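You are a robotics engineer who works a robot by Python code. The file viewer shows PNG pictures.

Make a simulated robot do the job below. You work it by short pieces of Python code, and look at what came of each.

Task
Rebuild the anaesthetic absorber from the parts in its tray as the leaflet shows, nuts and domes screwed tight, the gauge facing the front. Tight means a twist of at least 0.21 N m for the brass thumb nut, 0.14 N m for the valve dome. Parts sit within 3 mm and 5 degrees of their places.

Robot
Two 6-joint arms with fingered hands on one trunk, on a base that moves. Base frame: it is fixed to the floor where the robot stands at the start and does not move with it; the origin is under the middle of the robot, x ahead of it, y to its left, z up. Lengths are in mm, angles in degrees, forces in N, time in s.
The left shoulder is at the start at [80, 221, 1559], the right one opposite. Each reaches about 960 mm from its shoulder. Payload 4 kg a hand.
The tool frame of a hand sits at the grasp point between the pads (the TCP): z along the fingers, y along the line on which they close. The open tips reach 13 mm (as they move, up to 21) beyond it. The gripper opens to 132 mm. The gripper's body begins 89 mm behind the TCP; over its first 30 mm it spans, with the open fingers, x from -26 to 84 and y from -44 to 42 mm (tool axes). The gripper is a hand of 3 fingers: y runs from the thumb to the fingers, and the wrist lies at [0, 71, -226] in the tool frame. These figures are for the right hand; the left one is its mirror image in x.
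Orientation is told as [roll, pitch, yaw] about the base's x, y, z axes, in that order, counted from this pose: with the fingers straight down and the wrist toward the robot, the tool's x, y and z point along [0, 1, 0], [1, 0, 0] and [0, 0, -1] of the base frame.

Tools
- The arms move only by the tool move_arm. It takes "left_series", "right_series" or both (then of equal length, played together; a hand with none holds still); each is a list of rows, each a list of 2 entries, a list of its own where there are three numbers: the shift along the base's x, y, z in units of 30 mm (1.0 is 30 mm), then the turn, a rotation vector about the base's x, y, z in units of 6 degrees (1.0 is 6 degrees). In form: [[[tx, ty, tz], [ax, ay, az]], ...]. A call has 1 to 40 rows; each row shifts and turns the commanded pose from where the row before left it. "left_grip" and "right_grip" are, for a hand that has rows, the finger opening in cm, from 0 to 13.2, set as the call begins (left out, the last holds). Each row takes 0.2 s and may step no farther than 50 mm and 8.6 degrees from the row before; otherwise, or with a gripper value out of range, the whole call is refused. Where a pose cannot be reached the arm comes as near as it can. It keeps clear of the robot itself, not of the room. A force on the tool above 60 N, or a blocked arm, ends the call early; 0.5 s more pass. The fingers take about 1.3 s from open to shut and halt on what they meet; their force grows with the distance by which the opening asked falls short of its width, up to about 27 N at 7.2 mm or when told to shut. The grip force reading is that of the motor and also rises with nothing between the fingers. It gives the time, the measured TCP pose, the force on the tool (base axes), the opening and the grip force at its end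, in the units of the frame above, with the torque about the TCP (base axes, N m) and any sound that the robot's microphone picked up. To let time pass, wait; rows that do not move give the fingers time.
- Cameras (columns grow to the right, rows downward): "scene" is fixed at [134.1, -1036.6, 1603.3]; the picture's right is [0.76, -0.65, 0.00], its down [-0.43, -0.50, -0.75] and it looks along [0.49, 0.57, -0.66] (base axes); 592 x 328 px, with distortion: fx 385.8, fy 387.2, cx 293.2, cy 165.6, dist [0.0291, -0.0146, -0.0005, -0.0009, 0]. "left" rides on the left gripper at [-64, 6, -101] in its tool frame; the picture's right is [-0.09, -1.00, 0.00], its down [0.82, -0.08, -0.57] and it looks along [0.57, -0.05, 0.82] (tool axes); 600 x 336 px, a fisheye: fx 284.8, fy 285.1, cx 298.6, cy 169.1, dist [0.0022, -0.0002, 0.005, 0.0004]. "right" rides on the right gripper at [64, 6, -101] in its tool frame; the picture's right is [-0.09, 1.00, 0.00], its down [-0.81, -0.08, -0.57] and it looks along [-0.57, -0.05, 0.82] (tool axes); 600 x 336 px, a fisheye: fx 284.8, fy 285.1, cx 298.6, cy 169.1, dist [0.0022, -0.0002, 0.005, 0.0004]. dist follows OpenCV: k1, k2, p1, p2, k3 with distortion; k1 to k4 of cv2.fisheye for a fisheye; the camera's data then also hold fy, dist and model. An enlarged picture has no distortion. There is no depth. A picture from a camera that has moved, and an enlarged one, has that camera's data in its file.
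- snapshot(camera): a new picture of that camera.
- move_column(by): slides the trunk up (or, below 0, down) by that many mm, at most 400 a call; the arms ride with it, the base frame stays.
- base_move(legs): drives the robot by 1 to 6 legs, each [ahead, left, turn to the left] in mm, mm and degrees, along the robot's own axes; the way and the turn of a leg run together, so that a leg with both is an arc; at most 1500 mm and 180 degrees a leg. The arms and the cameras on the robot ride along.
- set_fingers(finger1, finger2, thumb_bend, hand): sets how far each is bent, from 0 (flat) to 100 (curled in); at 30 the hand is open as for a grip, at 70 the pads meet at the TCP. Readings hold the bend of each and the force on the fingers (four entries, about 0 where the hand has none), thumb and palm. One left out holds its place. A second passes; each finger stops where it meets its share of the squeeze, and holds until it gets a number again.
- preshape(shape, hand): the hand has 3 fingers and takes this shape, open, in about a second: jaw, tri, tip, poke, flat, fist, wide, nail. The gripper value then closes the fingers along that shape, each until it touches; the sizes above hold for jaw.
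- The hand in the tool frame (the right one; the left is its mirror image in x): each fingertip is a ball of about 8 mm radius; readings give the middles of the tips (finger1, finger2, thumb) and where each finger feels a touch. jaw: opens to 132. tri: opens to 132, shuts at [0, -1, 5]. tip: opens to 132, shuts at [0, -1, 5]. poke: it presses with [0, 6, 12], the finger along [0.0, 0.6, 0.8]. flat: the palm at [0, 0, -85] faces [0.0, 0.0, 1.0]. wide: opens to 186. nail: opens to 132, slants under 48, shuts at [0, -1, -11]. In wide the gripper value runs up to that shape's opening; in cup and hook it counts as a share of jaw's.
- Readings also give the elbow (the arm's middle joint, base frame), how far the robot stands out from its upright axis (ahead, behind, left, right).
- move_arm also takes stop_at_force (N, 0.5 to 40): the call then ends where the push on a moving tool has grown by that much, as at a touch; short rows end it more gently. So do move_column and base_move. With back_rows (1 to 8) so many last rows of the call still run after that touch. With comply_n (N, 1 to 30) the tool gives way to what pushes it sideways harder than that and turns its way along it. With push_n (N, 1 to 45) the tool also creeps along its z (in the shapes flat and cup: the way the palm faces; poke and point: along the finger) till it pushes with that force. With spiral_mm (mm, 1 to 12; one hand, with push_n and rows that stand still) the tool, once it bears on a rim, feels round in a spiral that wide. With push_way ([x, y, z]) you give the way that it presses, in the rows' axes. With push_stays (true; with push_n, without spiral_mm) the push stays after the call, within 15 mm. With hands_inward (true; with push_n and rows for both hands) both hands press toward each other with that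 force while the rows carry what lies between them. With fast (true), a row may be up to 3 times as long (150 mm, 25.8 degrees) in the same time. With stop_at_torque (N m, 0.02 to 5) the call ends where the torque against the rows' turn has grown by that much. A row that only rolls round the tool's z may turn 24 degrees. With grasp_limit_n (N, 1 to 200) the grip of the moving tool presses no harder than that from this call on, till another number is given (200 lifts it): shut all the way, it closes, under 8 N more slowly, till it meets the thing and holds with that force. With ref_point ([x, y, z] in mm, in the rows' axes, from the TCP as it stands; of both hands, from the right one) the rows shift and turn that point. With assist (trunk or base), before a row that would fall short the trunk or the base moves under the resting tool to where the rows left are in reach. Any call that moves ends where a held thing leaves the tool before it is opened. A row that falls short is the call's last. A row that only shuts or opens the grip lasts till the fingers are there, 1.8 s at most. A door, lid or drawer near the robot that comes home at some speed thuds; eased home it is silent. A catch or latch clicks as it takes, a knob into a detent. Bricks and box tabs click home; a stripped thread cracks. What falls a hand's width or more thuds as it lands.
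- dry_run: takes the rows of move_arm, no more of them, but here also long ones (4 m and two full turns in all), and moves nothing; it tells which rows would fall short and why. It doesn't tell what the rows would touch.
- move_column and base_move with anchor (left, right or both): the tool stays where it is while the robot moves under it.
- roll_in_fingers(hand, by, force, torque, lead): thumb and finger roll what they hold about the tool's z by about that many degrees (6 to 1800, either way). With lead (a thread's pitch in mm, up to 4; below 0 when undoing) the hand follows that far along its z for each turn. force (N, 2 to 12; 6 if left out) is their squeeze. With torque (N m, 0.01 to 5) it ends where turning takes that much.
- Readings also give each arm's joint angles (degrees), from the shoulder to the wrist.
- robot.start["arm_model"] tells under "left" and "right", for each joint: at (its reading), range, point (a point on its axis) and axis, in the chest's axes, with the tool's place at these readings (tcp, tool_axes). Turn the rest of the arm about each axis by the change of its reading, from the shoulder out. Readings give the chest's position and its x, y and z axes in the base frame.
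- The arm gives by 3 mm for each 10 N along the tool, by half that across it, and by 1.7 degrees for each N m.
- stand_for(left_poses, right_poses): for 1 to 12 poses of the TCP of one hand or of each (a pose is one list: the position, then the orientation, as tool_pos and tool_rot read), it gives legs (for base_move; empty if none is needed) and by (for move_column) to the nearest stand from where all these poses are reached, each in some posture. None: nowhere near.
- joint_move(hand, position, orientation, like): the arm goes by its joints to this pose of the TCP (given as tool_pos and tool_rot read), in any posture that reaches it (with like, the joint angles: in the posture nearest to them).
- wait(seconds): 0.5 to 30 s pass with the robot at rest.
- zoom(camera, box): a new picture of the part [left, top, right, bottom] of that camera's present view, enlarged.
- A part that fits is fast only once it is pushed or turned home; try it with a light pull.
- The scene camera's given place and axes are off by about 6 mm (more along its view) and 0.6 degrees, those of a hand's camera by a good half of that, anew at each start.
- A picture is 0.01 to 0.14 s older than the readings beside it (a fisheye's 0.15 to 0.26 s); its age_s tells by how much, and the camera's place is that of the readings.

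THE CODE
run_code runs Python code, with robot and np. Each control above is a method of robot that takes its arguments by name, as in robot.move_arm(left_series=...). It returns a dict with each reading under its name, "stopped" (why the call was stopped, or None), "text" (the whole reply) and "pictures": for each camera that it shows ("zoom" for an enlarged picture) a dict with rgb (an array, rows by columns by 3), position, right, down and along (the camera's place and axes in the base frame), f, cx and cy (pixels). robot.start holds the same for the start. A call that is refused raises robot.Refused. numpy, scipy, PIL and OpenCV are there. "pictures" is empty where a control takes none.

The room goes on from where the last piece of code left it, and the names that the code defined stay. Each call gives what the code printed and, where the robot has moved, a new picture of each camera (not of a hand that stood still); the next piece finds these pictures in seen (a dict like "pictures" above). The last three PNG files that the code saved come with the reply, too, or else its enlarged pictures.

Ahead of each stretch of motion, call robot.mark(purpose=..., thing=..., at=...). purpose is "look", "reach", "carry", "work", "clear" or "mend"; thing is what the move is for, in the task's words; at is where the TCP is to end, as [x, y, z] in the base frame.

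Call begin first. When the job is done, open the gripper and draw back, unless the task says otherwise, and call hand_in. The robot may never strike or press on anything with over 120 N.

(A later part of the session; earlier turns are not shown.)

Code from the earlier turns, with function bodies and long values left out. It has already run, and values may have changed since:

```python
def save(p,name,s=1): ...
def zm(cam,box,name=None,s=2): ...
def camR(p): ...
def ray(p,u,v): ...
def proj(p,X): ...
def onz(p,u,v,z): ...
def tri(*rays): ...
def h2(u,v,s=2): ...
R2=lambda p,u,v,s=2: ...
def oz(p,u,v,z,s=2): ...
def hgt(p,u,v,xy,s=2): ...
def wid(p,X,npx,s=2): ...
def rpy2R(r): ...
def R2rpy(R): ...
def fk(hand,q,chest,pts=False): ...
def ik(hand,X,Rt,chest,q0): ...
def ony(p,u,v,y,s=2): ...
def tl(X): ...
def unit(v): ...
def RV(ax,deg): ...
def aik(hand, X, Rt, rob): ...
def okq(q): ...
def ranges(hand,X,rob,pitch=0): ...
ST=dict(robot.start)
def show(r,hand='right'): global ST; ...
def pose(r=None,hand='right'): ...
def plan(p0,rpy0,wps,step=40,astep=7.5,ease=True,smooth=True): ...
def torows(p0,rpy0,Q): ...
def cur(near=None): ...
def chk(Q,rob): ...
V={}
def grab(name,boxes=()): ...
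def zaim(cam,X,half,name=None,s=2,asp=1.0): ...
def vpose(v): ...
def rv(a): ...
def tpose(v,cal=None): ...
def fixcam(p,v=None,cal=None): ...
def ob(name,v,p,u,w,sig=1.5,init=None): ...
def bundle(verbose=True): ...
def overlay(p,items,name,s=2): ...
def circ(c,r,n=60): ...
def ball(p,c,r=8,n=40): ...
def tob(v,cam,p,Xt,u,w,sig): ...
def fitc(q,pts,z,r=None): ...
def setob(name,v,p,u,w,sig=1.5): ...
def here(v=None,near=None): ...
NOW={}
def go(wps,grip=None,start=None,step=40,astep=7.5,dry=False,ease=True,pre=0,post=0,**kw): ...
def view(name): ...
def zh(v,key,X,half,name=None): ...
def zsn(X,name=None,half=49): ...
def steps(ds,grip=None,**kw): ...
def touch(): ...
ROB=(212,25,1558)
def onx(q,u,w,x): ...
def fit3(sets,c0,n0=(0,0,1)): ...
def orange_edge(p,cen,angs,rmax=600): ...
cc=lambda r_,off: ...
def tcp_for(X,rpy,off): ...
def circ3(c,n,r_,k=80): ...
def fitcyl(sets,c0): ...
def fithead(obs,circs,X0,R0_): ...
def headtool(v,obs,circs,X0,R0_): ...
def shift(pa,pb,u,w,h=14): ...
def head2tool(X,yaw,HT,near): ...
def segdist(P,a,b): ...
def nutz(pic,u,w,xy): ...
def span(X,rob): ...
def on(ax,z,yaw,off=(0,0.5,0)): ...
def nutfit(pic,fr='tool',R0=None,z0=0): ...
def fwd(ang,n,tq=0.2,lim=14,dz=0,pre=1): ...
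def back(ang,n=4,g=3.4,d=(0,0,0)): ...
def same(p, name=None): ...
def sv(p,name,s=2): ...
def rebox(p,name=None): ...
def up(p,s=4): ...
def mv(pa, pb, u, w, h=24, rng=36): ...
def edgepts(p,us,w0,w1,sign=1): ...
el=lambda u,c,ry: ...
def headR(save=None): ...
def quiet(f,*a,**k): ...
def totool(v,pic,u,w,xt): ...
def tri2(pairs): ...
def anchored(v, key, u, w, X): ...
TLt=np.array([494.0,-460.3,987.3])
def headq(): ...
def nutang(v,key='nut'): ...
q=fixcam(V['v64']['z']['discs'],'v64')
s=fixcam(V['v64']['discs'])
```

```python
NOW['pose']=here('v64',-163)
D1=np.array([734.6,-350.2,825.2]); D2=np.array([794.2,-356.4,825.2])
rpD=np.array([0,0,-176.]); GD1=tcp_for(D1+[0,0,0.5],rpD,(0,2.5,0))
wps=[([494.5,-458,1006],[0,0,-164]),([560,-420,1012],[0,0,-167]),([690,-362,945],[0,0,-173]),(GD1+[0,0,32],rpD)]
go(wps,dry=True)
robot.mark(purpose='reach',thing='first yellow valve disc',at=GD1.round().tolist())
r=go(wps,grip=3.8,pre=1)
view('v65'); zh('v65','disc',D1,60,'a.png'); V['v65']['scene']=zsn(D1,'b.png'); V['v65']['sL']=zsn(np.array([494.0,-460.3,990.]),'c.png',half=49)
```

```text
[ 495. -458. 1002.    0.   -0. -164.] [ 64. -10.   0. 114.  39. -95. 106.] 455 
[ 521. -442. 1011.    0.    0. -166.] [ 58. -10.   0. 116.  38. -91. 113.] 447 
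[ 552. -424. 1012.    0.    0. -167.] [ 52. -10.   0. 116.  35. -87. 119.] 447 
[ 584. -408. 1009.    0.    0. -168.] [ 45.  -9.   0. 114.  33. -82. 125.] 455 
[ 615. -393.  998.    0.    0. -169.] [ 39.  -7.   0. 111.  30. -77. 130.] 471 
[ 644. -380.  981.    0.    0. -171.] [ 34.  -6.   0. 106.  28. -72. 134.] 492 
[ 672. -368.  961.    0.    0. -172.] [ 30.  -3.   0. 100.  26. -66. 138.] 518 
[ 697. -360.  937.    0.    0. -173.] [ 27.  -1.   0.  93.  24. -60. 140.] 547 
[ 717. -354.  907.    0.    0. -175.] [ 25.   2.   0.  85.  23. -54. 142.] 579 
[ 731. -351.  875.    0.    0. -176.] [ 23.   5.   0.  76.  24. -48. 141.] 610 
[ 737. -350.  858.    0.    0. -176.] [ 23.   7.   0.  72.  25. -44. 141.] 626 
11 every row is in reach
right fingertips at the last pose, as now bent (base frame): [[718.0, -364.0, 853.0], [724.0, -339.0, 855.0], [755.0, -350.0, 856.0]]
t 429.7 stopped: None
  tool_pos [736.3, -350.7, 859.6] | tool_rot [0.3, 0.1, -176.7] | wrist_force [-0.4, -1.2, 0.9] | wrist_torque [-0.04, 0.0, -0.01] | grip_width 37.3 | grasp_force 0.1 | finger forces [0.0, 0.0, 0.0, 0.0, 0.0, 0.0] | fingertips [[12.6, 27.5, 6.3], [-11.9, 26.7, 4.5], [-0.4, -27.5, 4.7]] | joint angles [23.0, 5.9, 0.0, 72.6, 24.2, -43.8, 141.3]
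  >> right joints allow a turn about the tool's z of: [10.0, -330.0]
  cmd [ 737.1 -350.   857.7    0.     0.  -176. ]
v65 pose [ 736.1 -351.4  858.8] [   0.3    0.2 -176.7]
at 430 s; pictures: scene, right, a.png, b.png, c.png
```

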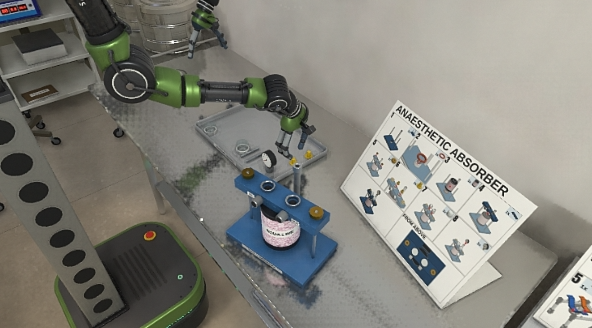

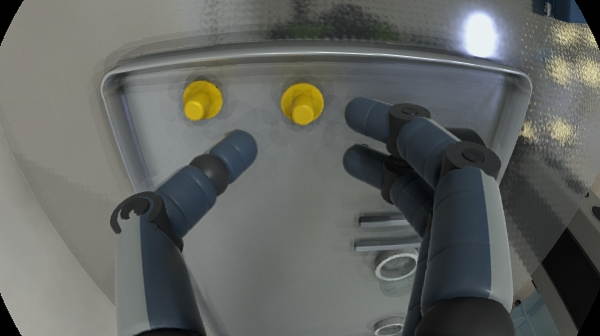

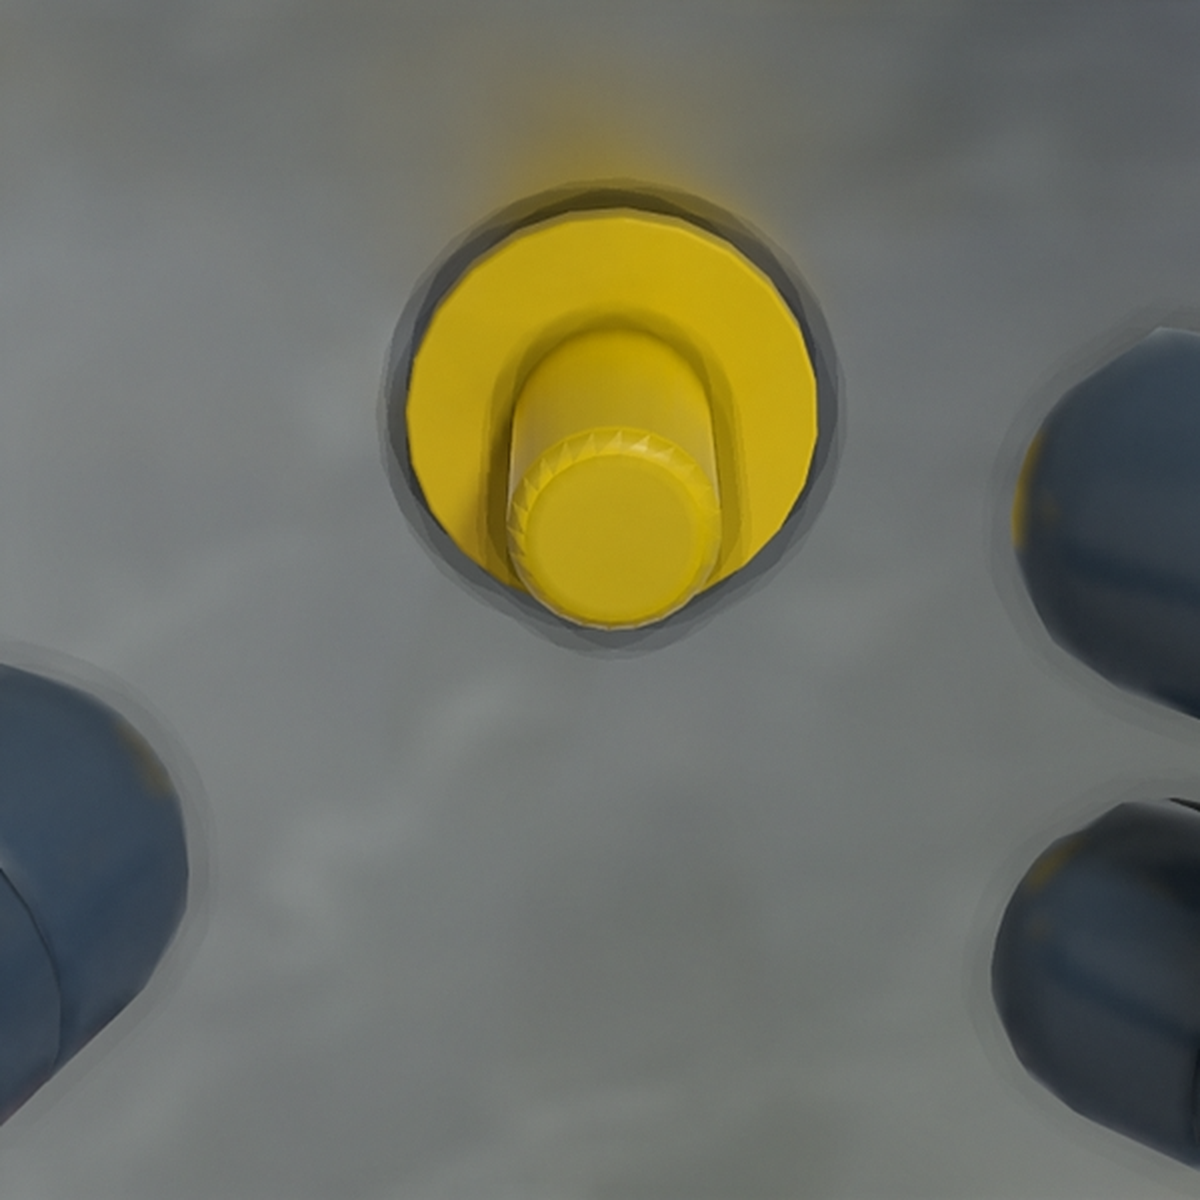

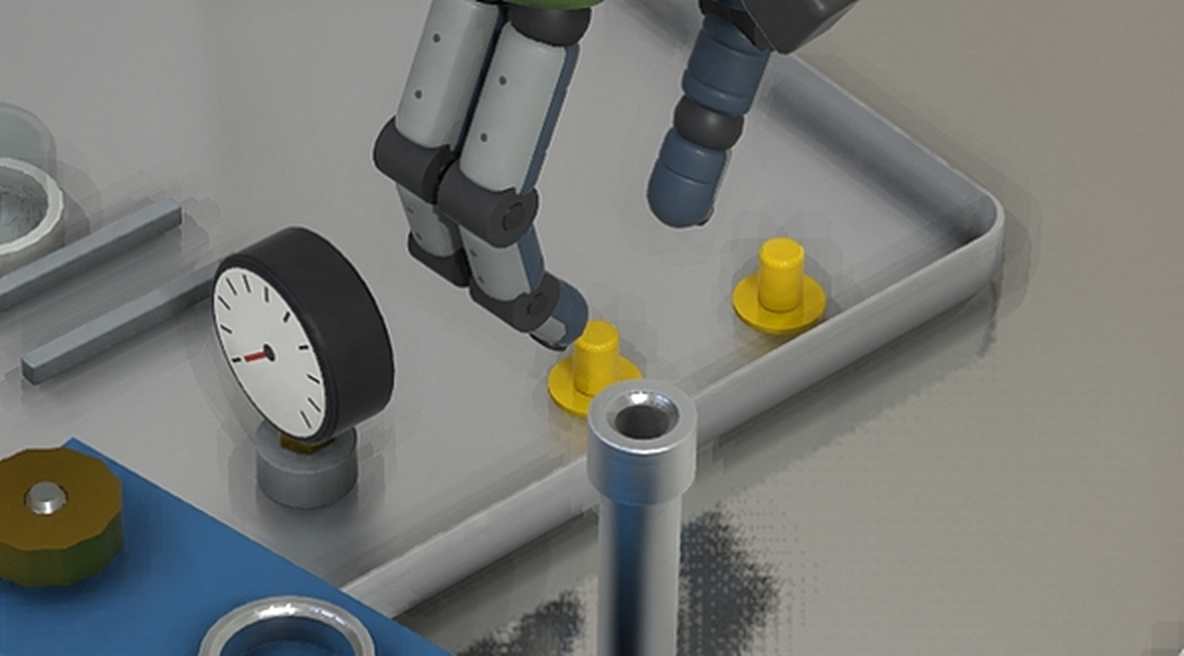

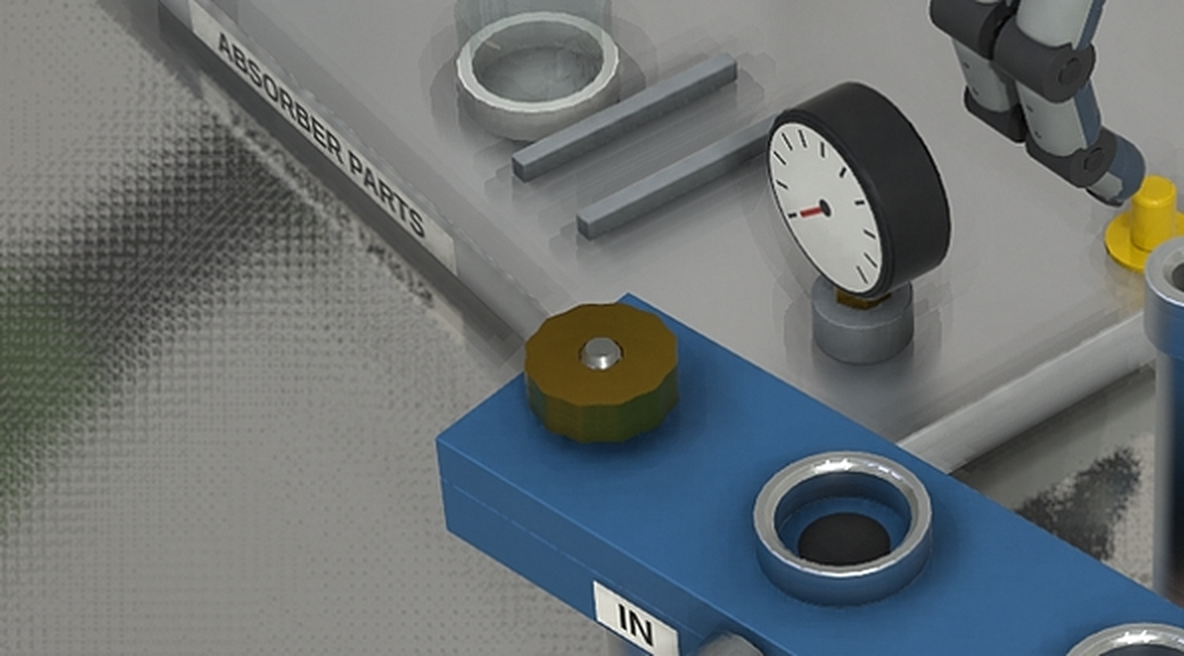

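```python
q=fixcam(V['v65']['z']['disc'],'v65'); s=fixcam(V['v65']['scene'])
print('top',tri2([(q,614,540),(s,597,332)]), oz(q,614,540,825.2))
plate=[(408,412),(418,357),(470,265),(560,222),(625,217),(720,245),(795,330),(816,400),(800,485),(745,563),(470,553),(428,490)]
for z in (805,806,807,808): print(z,fitc(q,plate,z)[:3])
stem=[(509,525),(530,465),(614,427),(700,470),(720,530)]
for z in (823,824,825): print(z,fitc(q,stem,z)[:3])
print(mv(V['v54']['sL'],V['v65']['sL'],600,400,h=40,rng=10))
```

```text
top (array([ 734.3, -351.5,  825.3]), np.float64(0.69)) [ 734.6 -352.1  825.2]
805 (array([ 734.6, -351.2,  805. ]), np.float64(12.61), 0.3)
806 (array([ 734.6, -351.6,  806. ]), np.float64(12.53), 0.3)
807 (array([ 734.6, -351.9,  807. ]), np.float64(12.45), 0.3)
808 (array([ 734.6, -352.3,  808. ]), np.float64(12.37), 0.3)
823 (array([ 734.6, -351.9,  823. ]), np.float64(5.92), 0.06)
824 (array([ 734.6, -352.3,  824. ]), np.float64(5.88), 0.06)
825 (array([ 734.6, -352.8,  825. ]), np.float64(5.84), 0.06)
(0.0, -0.5, 0.89)
at 430 s; pictures: none, as the robot has not moved
```

```python
NOW['pose']=here('v65',-176)
D1=np.array([734.6,-352.0,825.3]); GD1=tcp_for(D1+[0,0,-0.5],rpD,(0,2.5,0))
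r=go([(GD1+[0,0,14],rpD),(GD1,rpD)],grip=2.4,step=7,stop_at_force=5)
view('v66'); zh('v66','disc',D1,60,'a.png')
```

```text
t 431.6 stopped: None
  tool_pos [737.9, -351.1, 824.4] | tool_rot [-0.5, 0.2, -176.1] | wrist_force [-0.6, 0.0, 0.5] | wrist_torque [-0.01, -0.03, 0.0] | grip_width 24.9 | grasp_force 0.0 | finger forces [0.0, 0.1, 0.0, 0.0, 0.0, 0.0] | fingertips [[12.1, 20.2, 5.3], [-11.7, 20.4, 4.7], [0.5, -20.9, 3.9]] | joint angles [23.3, 9.0, 0.0, 62.7, 28.9, -38.4, 135.5]
  >> right joints allow a turn about the tool's z of: [20.0, -90.0]
  cmd [ 737.1 -351.8  824.8    0.     0.  -176. ]
v66 pose [ 738.5 -351.1  825.4] [  -0.5    0.2 -176.1]
at 432 s; pictures: scene, right, a.png
```

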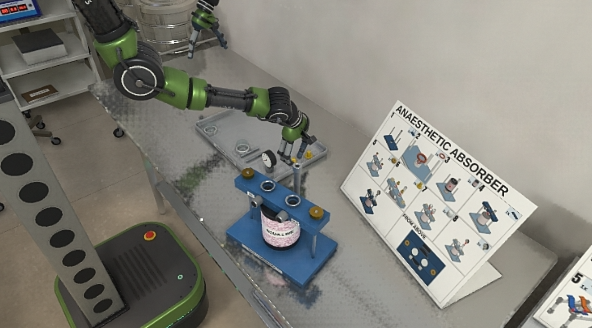

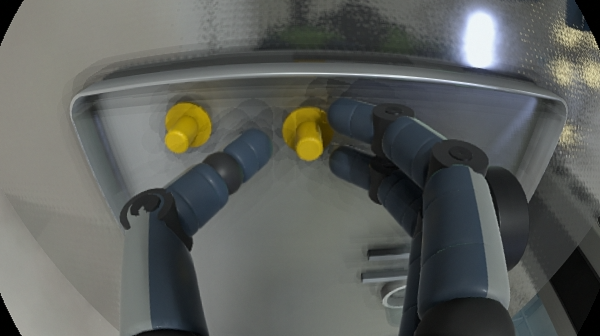

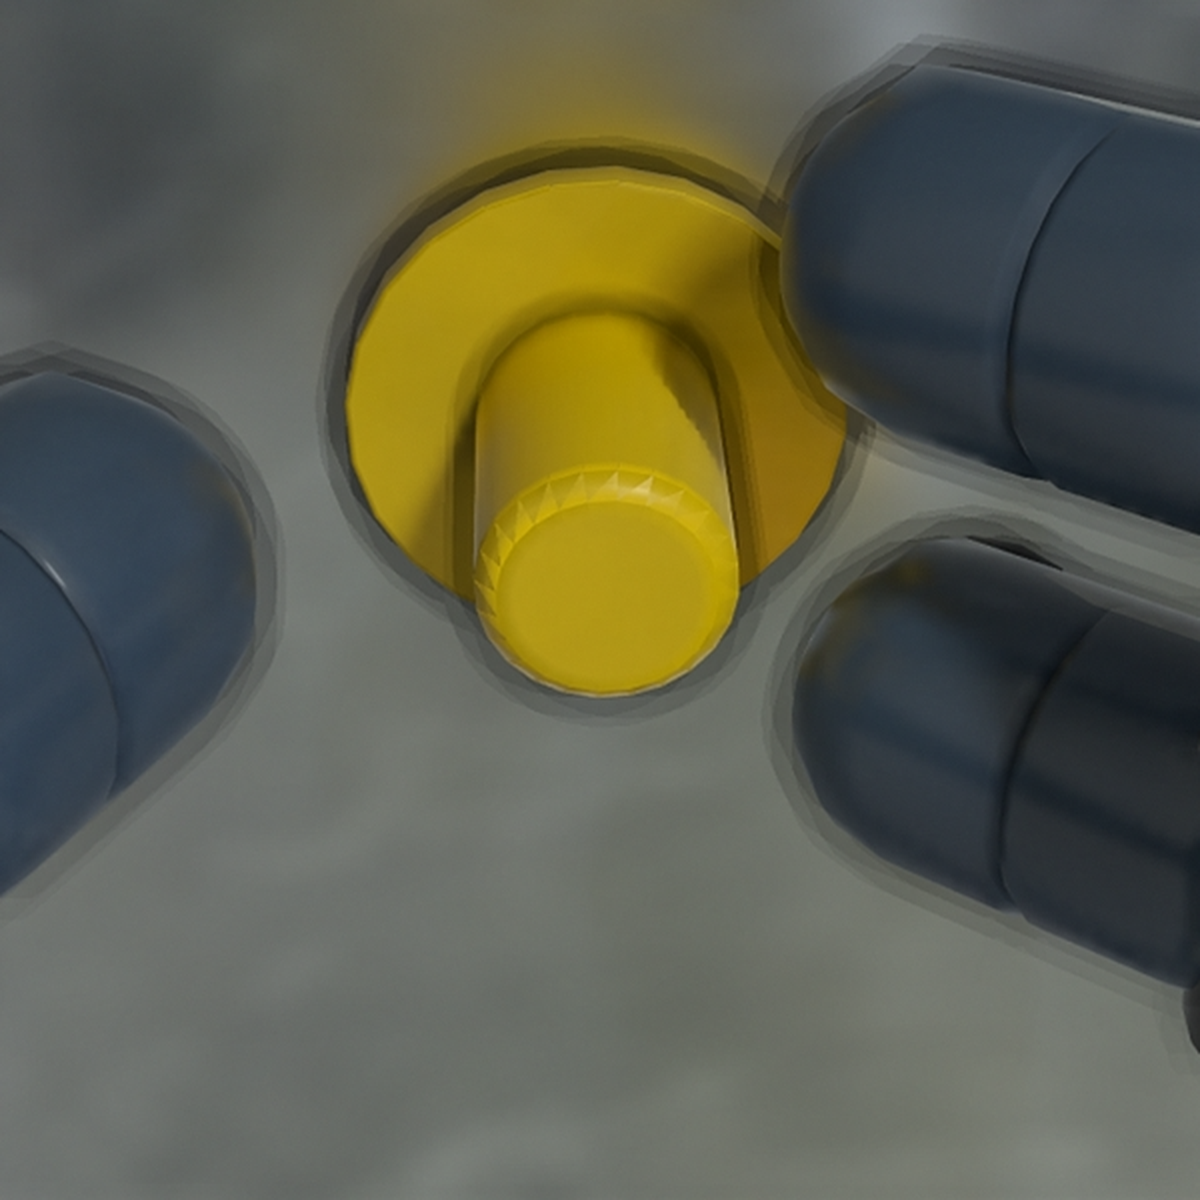

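```python
qt=fixcam(V['v66']['z']['disc'],'tool')
top=[(499,595),(530,530),(608,500),(690,535),(714,590),(690,660),(605,690),(525,660)]
stem=[(474,580),(500,510),(608,463),(700,495),(738,575)]
for z in (-1,0,1): print(z,fitc(qt,top,z)[:3],fitc(qt,stem,z+1.5)[:3],fitc(qt,[(347,405),(385,285),(480,207),(615,180),(740,215),(845,430),(800,535),(400,545)],z+18.3)[:3])
```

```text
-1 (array([-0.2,  3.9, -1. ]), np.float64(4.82), 0.14) (array([-0.1,  3.9,  0.5]), np.float64(5.87), 0.02) (array([-0.7,  4. , 17.3]), np.float64(12.43), 0.08)
0 (array([-0.8,  3.9,  0. ]), np.float64(4.87), 0.14) (array([-0.7,  3.9,  1.5]), np.float64(5.92), 0.02) (array([-1.2,  4. , 18.3]), np.float64(12.53), 0.08)
1 (array([-1.4,  3.9,  1. ]), np.float64(4.92), 0.14) (array([-1.3,  3.9,  2.5]), np.float64(5.98), 0.02) (array([-1.7,  4. , 19.3]), np.float64(12.63), 0.08)
at 432 s; pictures: none, as the robot has not moved
```

```python
r=steps([[-0.6,0.5,-0.3],[0,0,0],[0,0,0],[0,0,0]],grip=0,grasp_limit_n=5)
touch()
view('v67'); zh('v67','disc',D1,60,'a.png')
```

```text
t 433.4 stopped: None
  tool_pos [738.1, -349.3, 823.2] | tool_rot [-0.5, 0.2, -176.1] | wrist_force [1.3, 0.7, 0.0] | wrist_torque [-0.01, 0.03, 0.02] | grip_width 0.2 | grasp_force 4.8 | finger forces [2.1, 3.6, 0.1, 0.0, 4.7, 0.0] | fingertips [[11.8, 6.7, 4.7], [-12.2, 9.9, 5.5], [0.2, -7.1, 3.6]] | joint angles [23.4, 8.8, 0.0, 62.8, 29.0, -38.4, 135.4]
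  >> right joints allow a turn about the tool's z of: [20.0, -90.0]
  touch [[5.7, 5.6, 4.6], [-5.6, 8.4, 5.4], [-0.9, 0.0, 4.3]] mean force [-0.15, -0.06, 0.3]
v67 pose [ 737.6 -350.7  823.8] [  -0.5    0.2 -176.1]
at 433 s; pictures: scene, right, a.png
```

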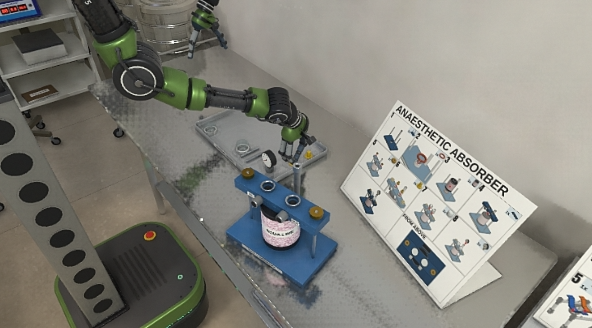

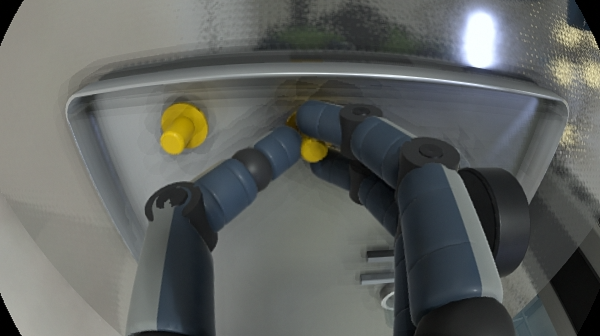

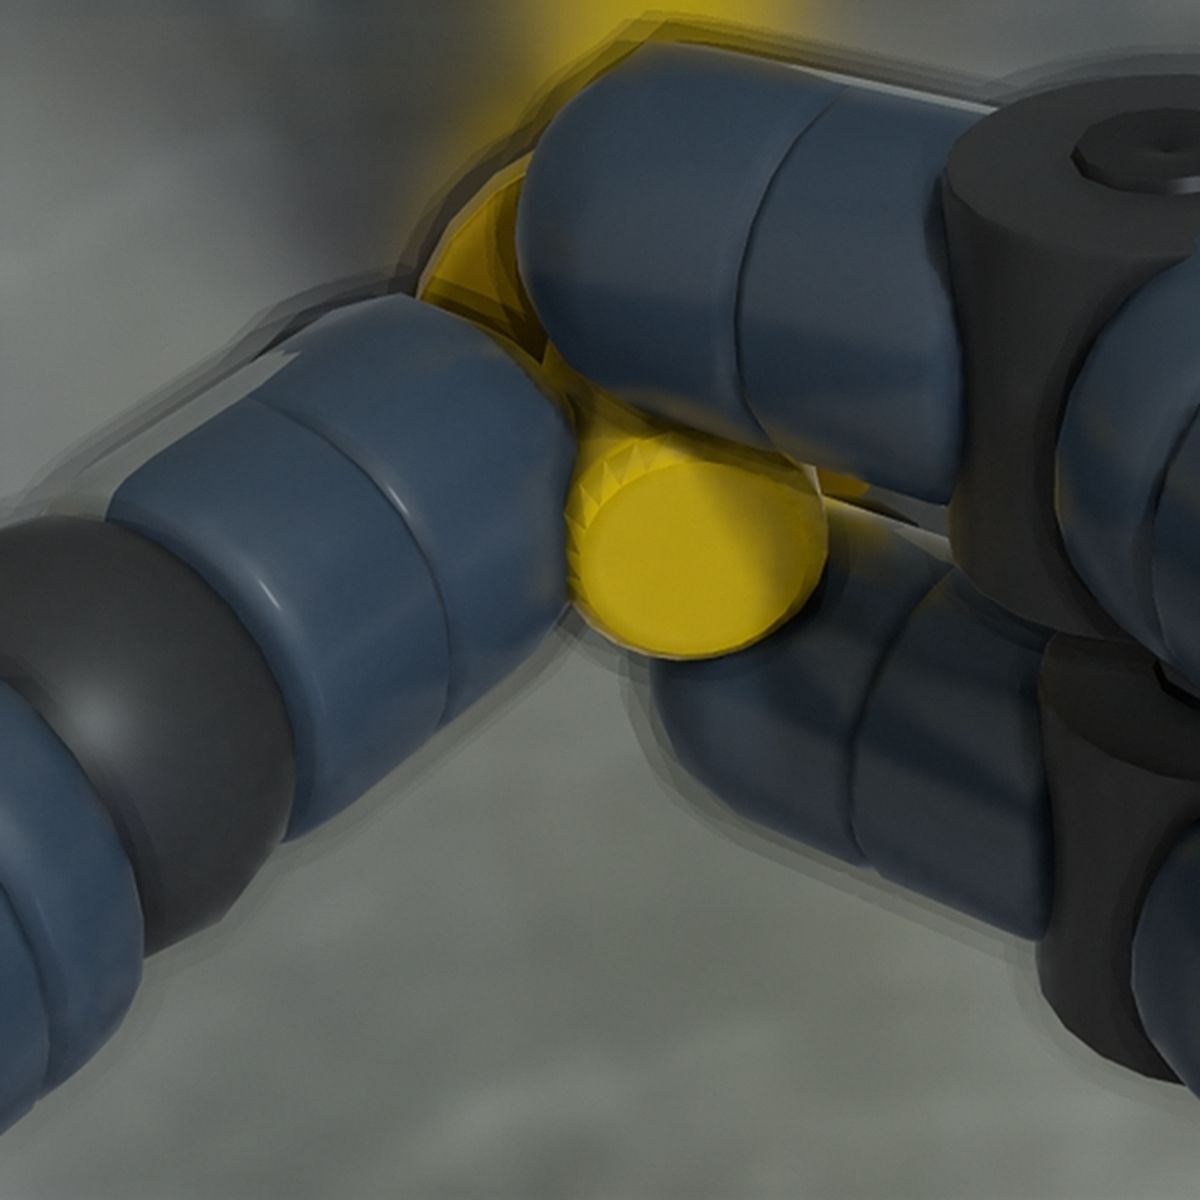

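```python
robot.mark(purpose='carry',thing='first yellow valve disc',at=[523,-591,992])
r=steps([5,8,12,15])
touch()
view('v68'); X,R=tpose('v68'); zh('v68','disc',X+[-5,0,-8],60,'a.png'); V['v68']['scene']=zsn(X+[-5,0,-8],'b.png')
```

```text
t 434.6 stopped: None
  tool_pos [737.3, -349.9, 863.2] | tool_rot [-0.5, 0.2, -176.1] | wrist_force [1.2, 0.1, -0.9] | wrist_torque [0.02, 0.0, 0.0] | grip_width 0.2 | grasp_force 3.4 | finger forces [1.2, 3.0, 0.0, 0.0, 2.8, 0.0] | fingertips [[11.6, 5.4, 4.4], [-12.2, 12.0, 6.0], [0.2, -7.1, 3.6]] | joint angles [23.3, 6.2, 0.0, 73.3, 25.0, -45.4, 140.8]
  >> right joints allow a turn about the tool's z of: [10.0, -330.0]
  touch [[5.1, 4.2, 3.8], [-5.8, 9.5, 5.2], [-0.6, 1.3, 3.4]] mean force None
v68 pose [ 737.3 -350.5  864.3] [  -0.5    0.2 -176.1]
at 435 s; pictures: scene, right, a.png, b.png
```

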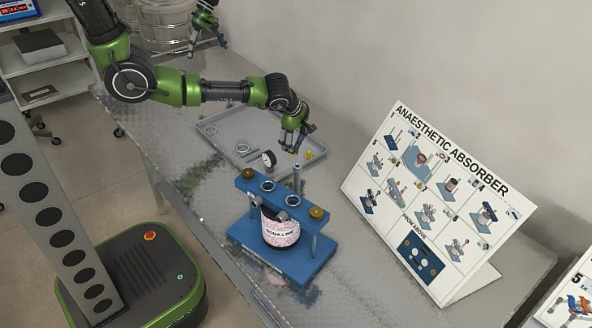

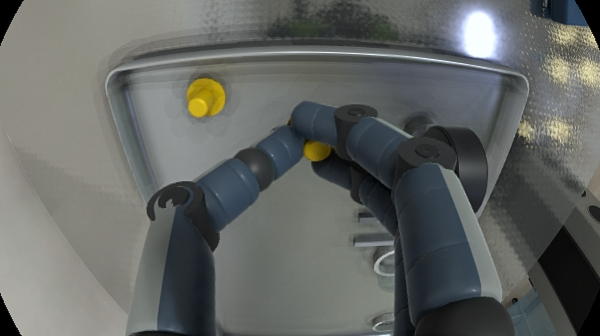

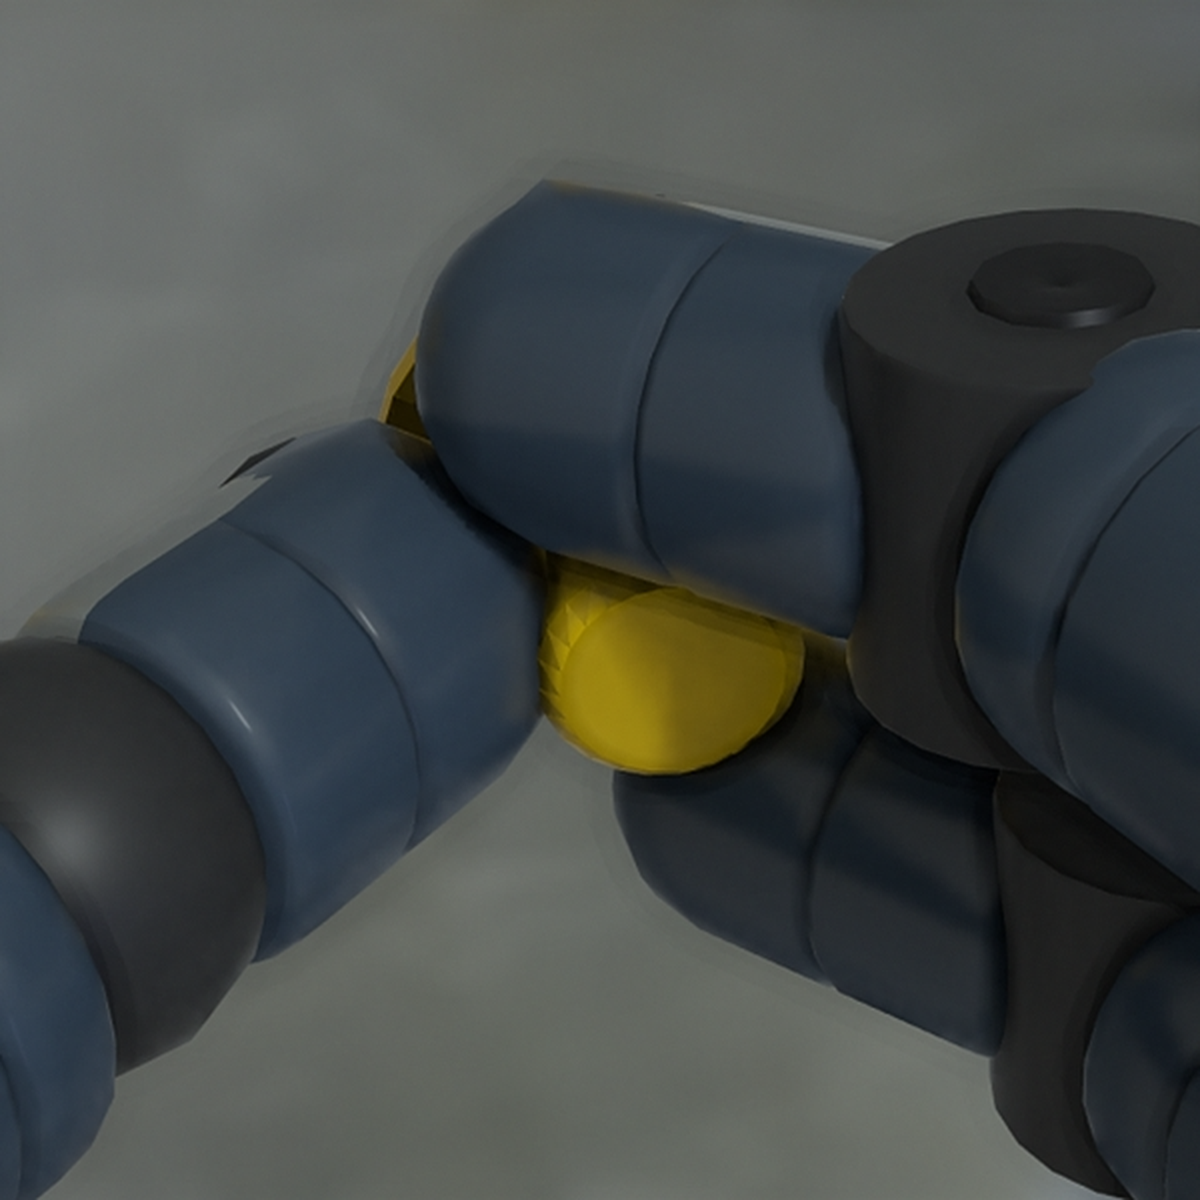

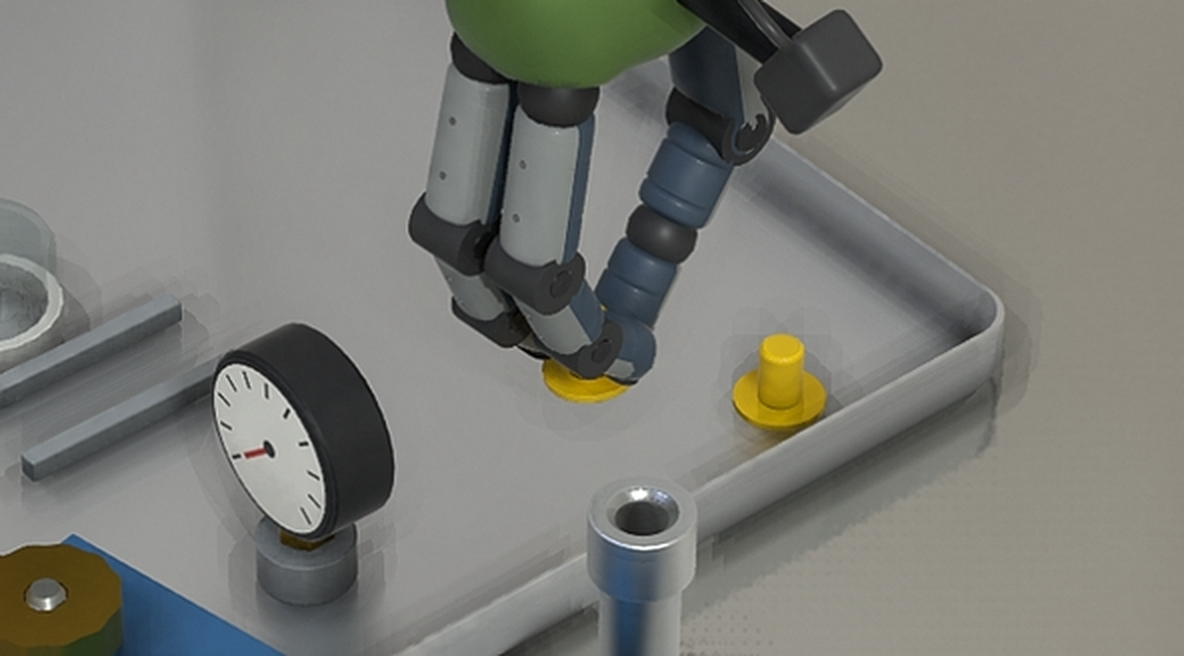

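```python
NOW['pose']=here('v68',-176)
SL=np.array([505.8,-521.8,979.8]); rpS=np.array([0,0,-195.])
H=tcp_for(SL+[0,0,48],rpS,(0,7,0))
wps=[([715,-355,925],[0,0,-177]),([640,-395,1005],[0,0,-181]),([545,-465,1036],[0,0,-189]),(H,rpS)]
go(wps,dry=True,step=35)
r=go(wps,step=35); touch()
view('v69'); zh('v69','disc',SL+[0,0,20],75,'a.png'); V['v69']['scene']=zsn(SL+[0,0,20],'b.png')
```

```text
[ 733. -351.  881.   -0.    0. -176.] [ 23.   5.   0.  77.  23. -48. 143.] 607 
[ 721. -353.  913.   -0.    0. -177.] [ 24.   2.   0.  86.  21. -54. 145.] 577 
[ 705. -359.  942.    0.    0. -177.] [ 26.  -0.   0.  94.  21. -59. 147.] 546 
[ 685. -369.  968.    0.    0. -178.] [ 28.  -2.   0. 100.  21. -64. 147.] 518 
[ 662. -382.  990.    0.    0. -180.] [ 32.  -4.   0. 106.  21. -68. 146.] 493 
[ 637. -397. 1007.    0.    0. -181.] [ 36.  -6.   0. 111.  23. -72. 145.] 472 
[ 610. -413. 1019.    0.    0. -183.] [ 41.  -7.   0. 114.  24. -75. 143.] 454 
[ 583. -431. 1029.    0.    0. -185.] [ 46.  -8.   0. 117.  25. -77. 141.] 441 
[ 557. -452. 1035.    0.    0. -188.] [ 51.  -9.   0. 118.  27. -80. 138.] 434 
[ 535. -479. 1035.    0.    0. -190.] [ 57.  -8.   0. 117.  28. -81. 136.] 438 
[ 519. -508. 1031.    0.    0. -193.] [ 62.  -6.   0. 115.  29. -81. 135.] 452 
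[ 513. -524. 1028.    0.    0. -195.] [ 63.  -4.   0. 113.  29. -81. 134.] 461 
12 every row is in reach
right fingertips at the last pose, as now bent (base frame): [[504.0, -534.0, 1024.0], [504.0, -509.0, 1022.0], [519.0, -525.0, 1024.0]]
t 437.6 stopped: None
  tool_pos [513.2, -524.3, 1027.9] | tool_rot [0.2, -0.2, 165.0] | wrist_force [0.8, 0.4, 0.3] | wrist_torque [0.02, 0.0, -0.03] | grip_width 0.2 | grasp_force 3.4 | finger forces [1.4, 3.3, 0.0, 0.0, 3.0, 0.0] | fingertips [[11.6, 5.4, 4.4], [-12.2, 12.0, 6.0], [0.6, -6.1, 4.1]] | joint angles [63.6, -4.6, 0.0, 113.1, 29.1, -80.7, 133.8]
  >> right joints allow a turn about the tool's z of: [30.0, -50.0]
  cmd [ 512.6 -523.6 1027.8    0.     0.  -195. ]
  touch [[4.7, 6.1, 4.1], [-6.1, 8.9, 5.0], [1.0, 0.9, 3.7]] mean force None
v69 pose [ 512.7 -524.2 1028.9] [  0.2  -0.2 165. ]
at 438 s; pictures: scene, right, a.png, b.png
```

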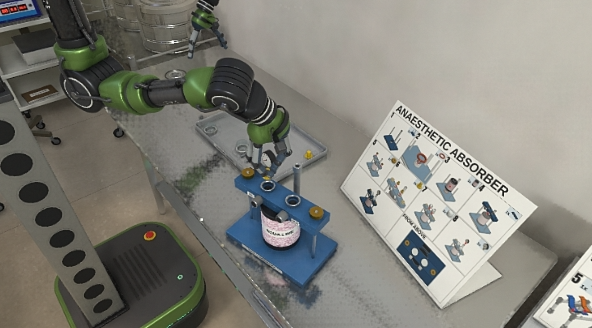

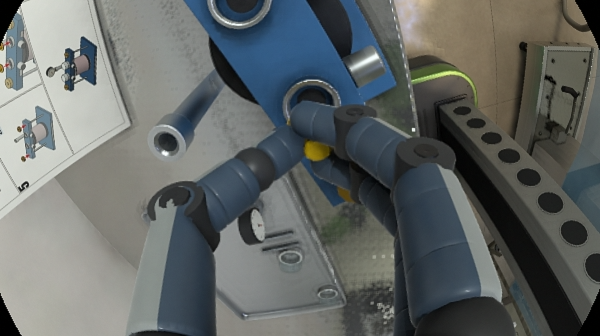

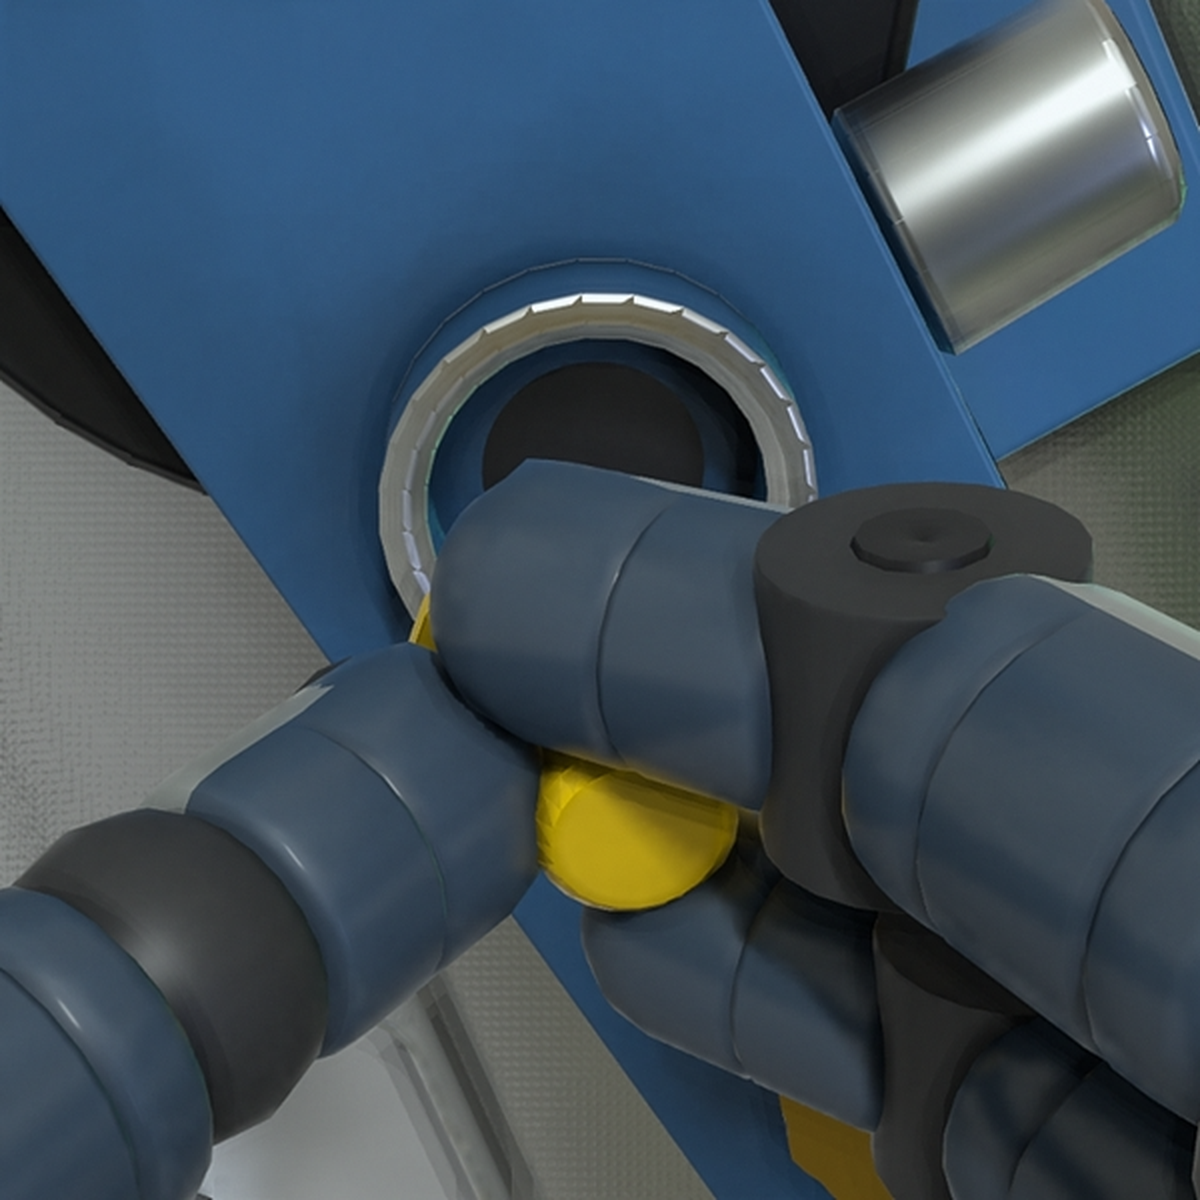

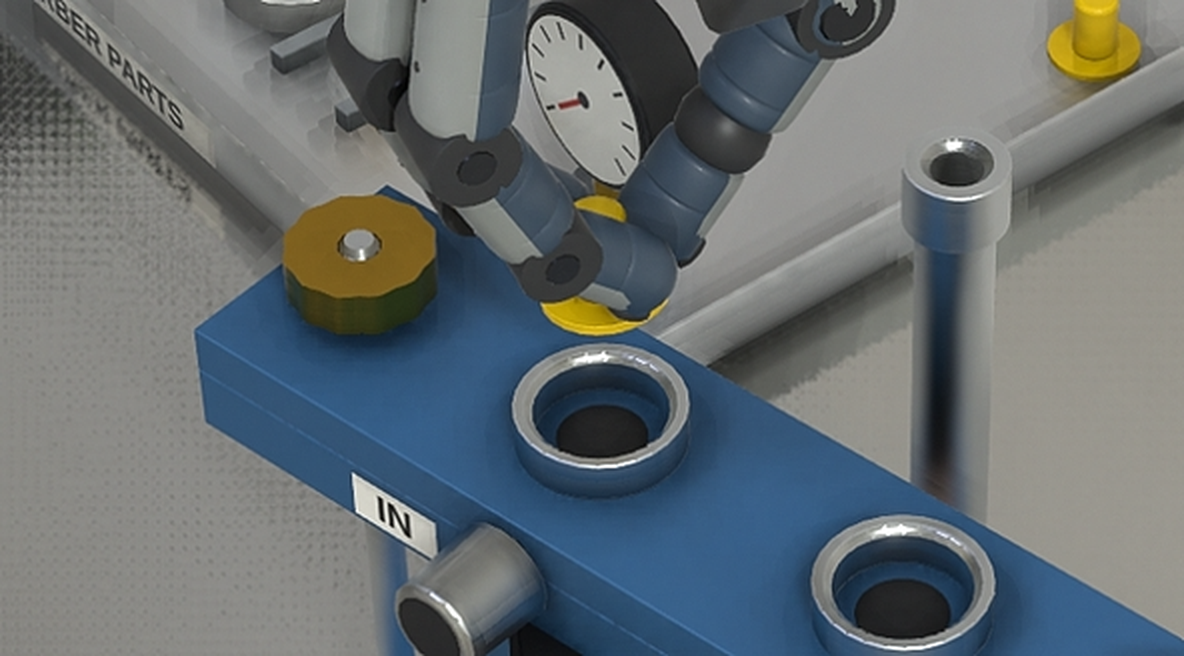

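```python
X,R=tpose('v69'); C=X+R@np.array([0,6,8.])
zh('v69','d2',C,38,'a.png'); V['v69']['s2']=zsn(C+[0,0,-14],'b.png',half=30)
```

```text
at 438 s; pictures: a.png, b.png
```

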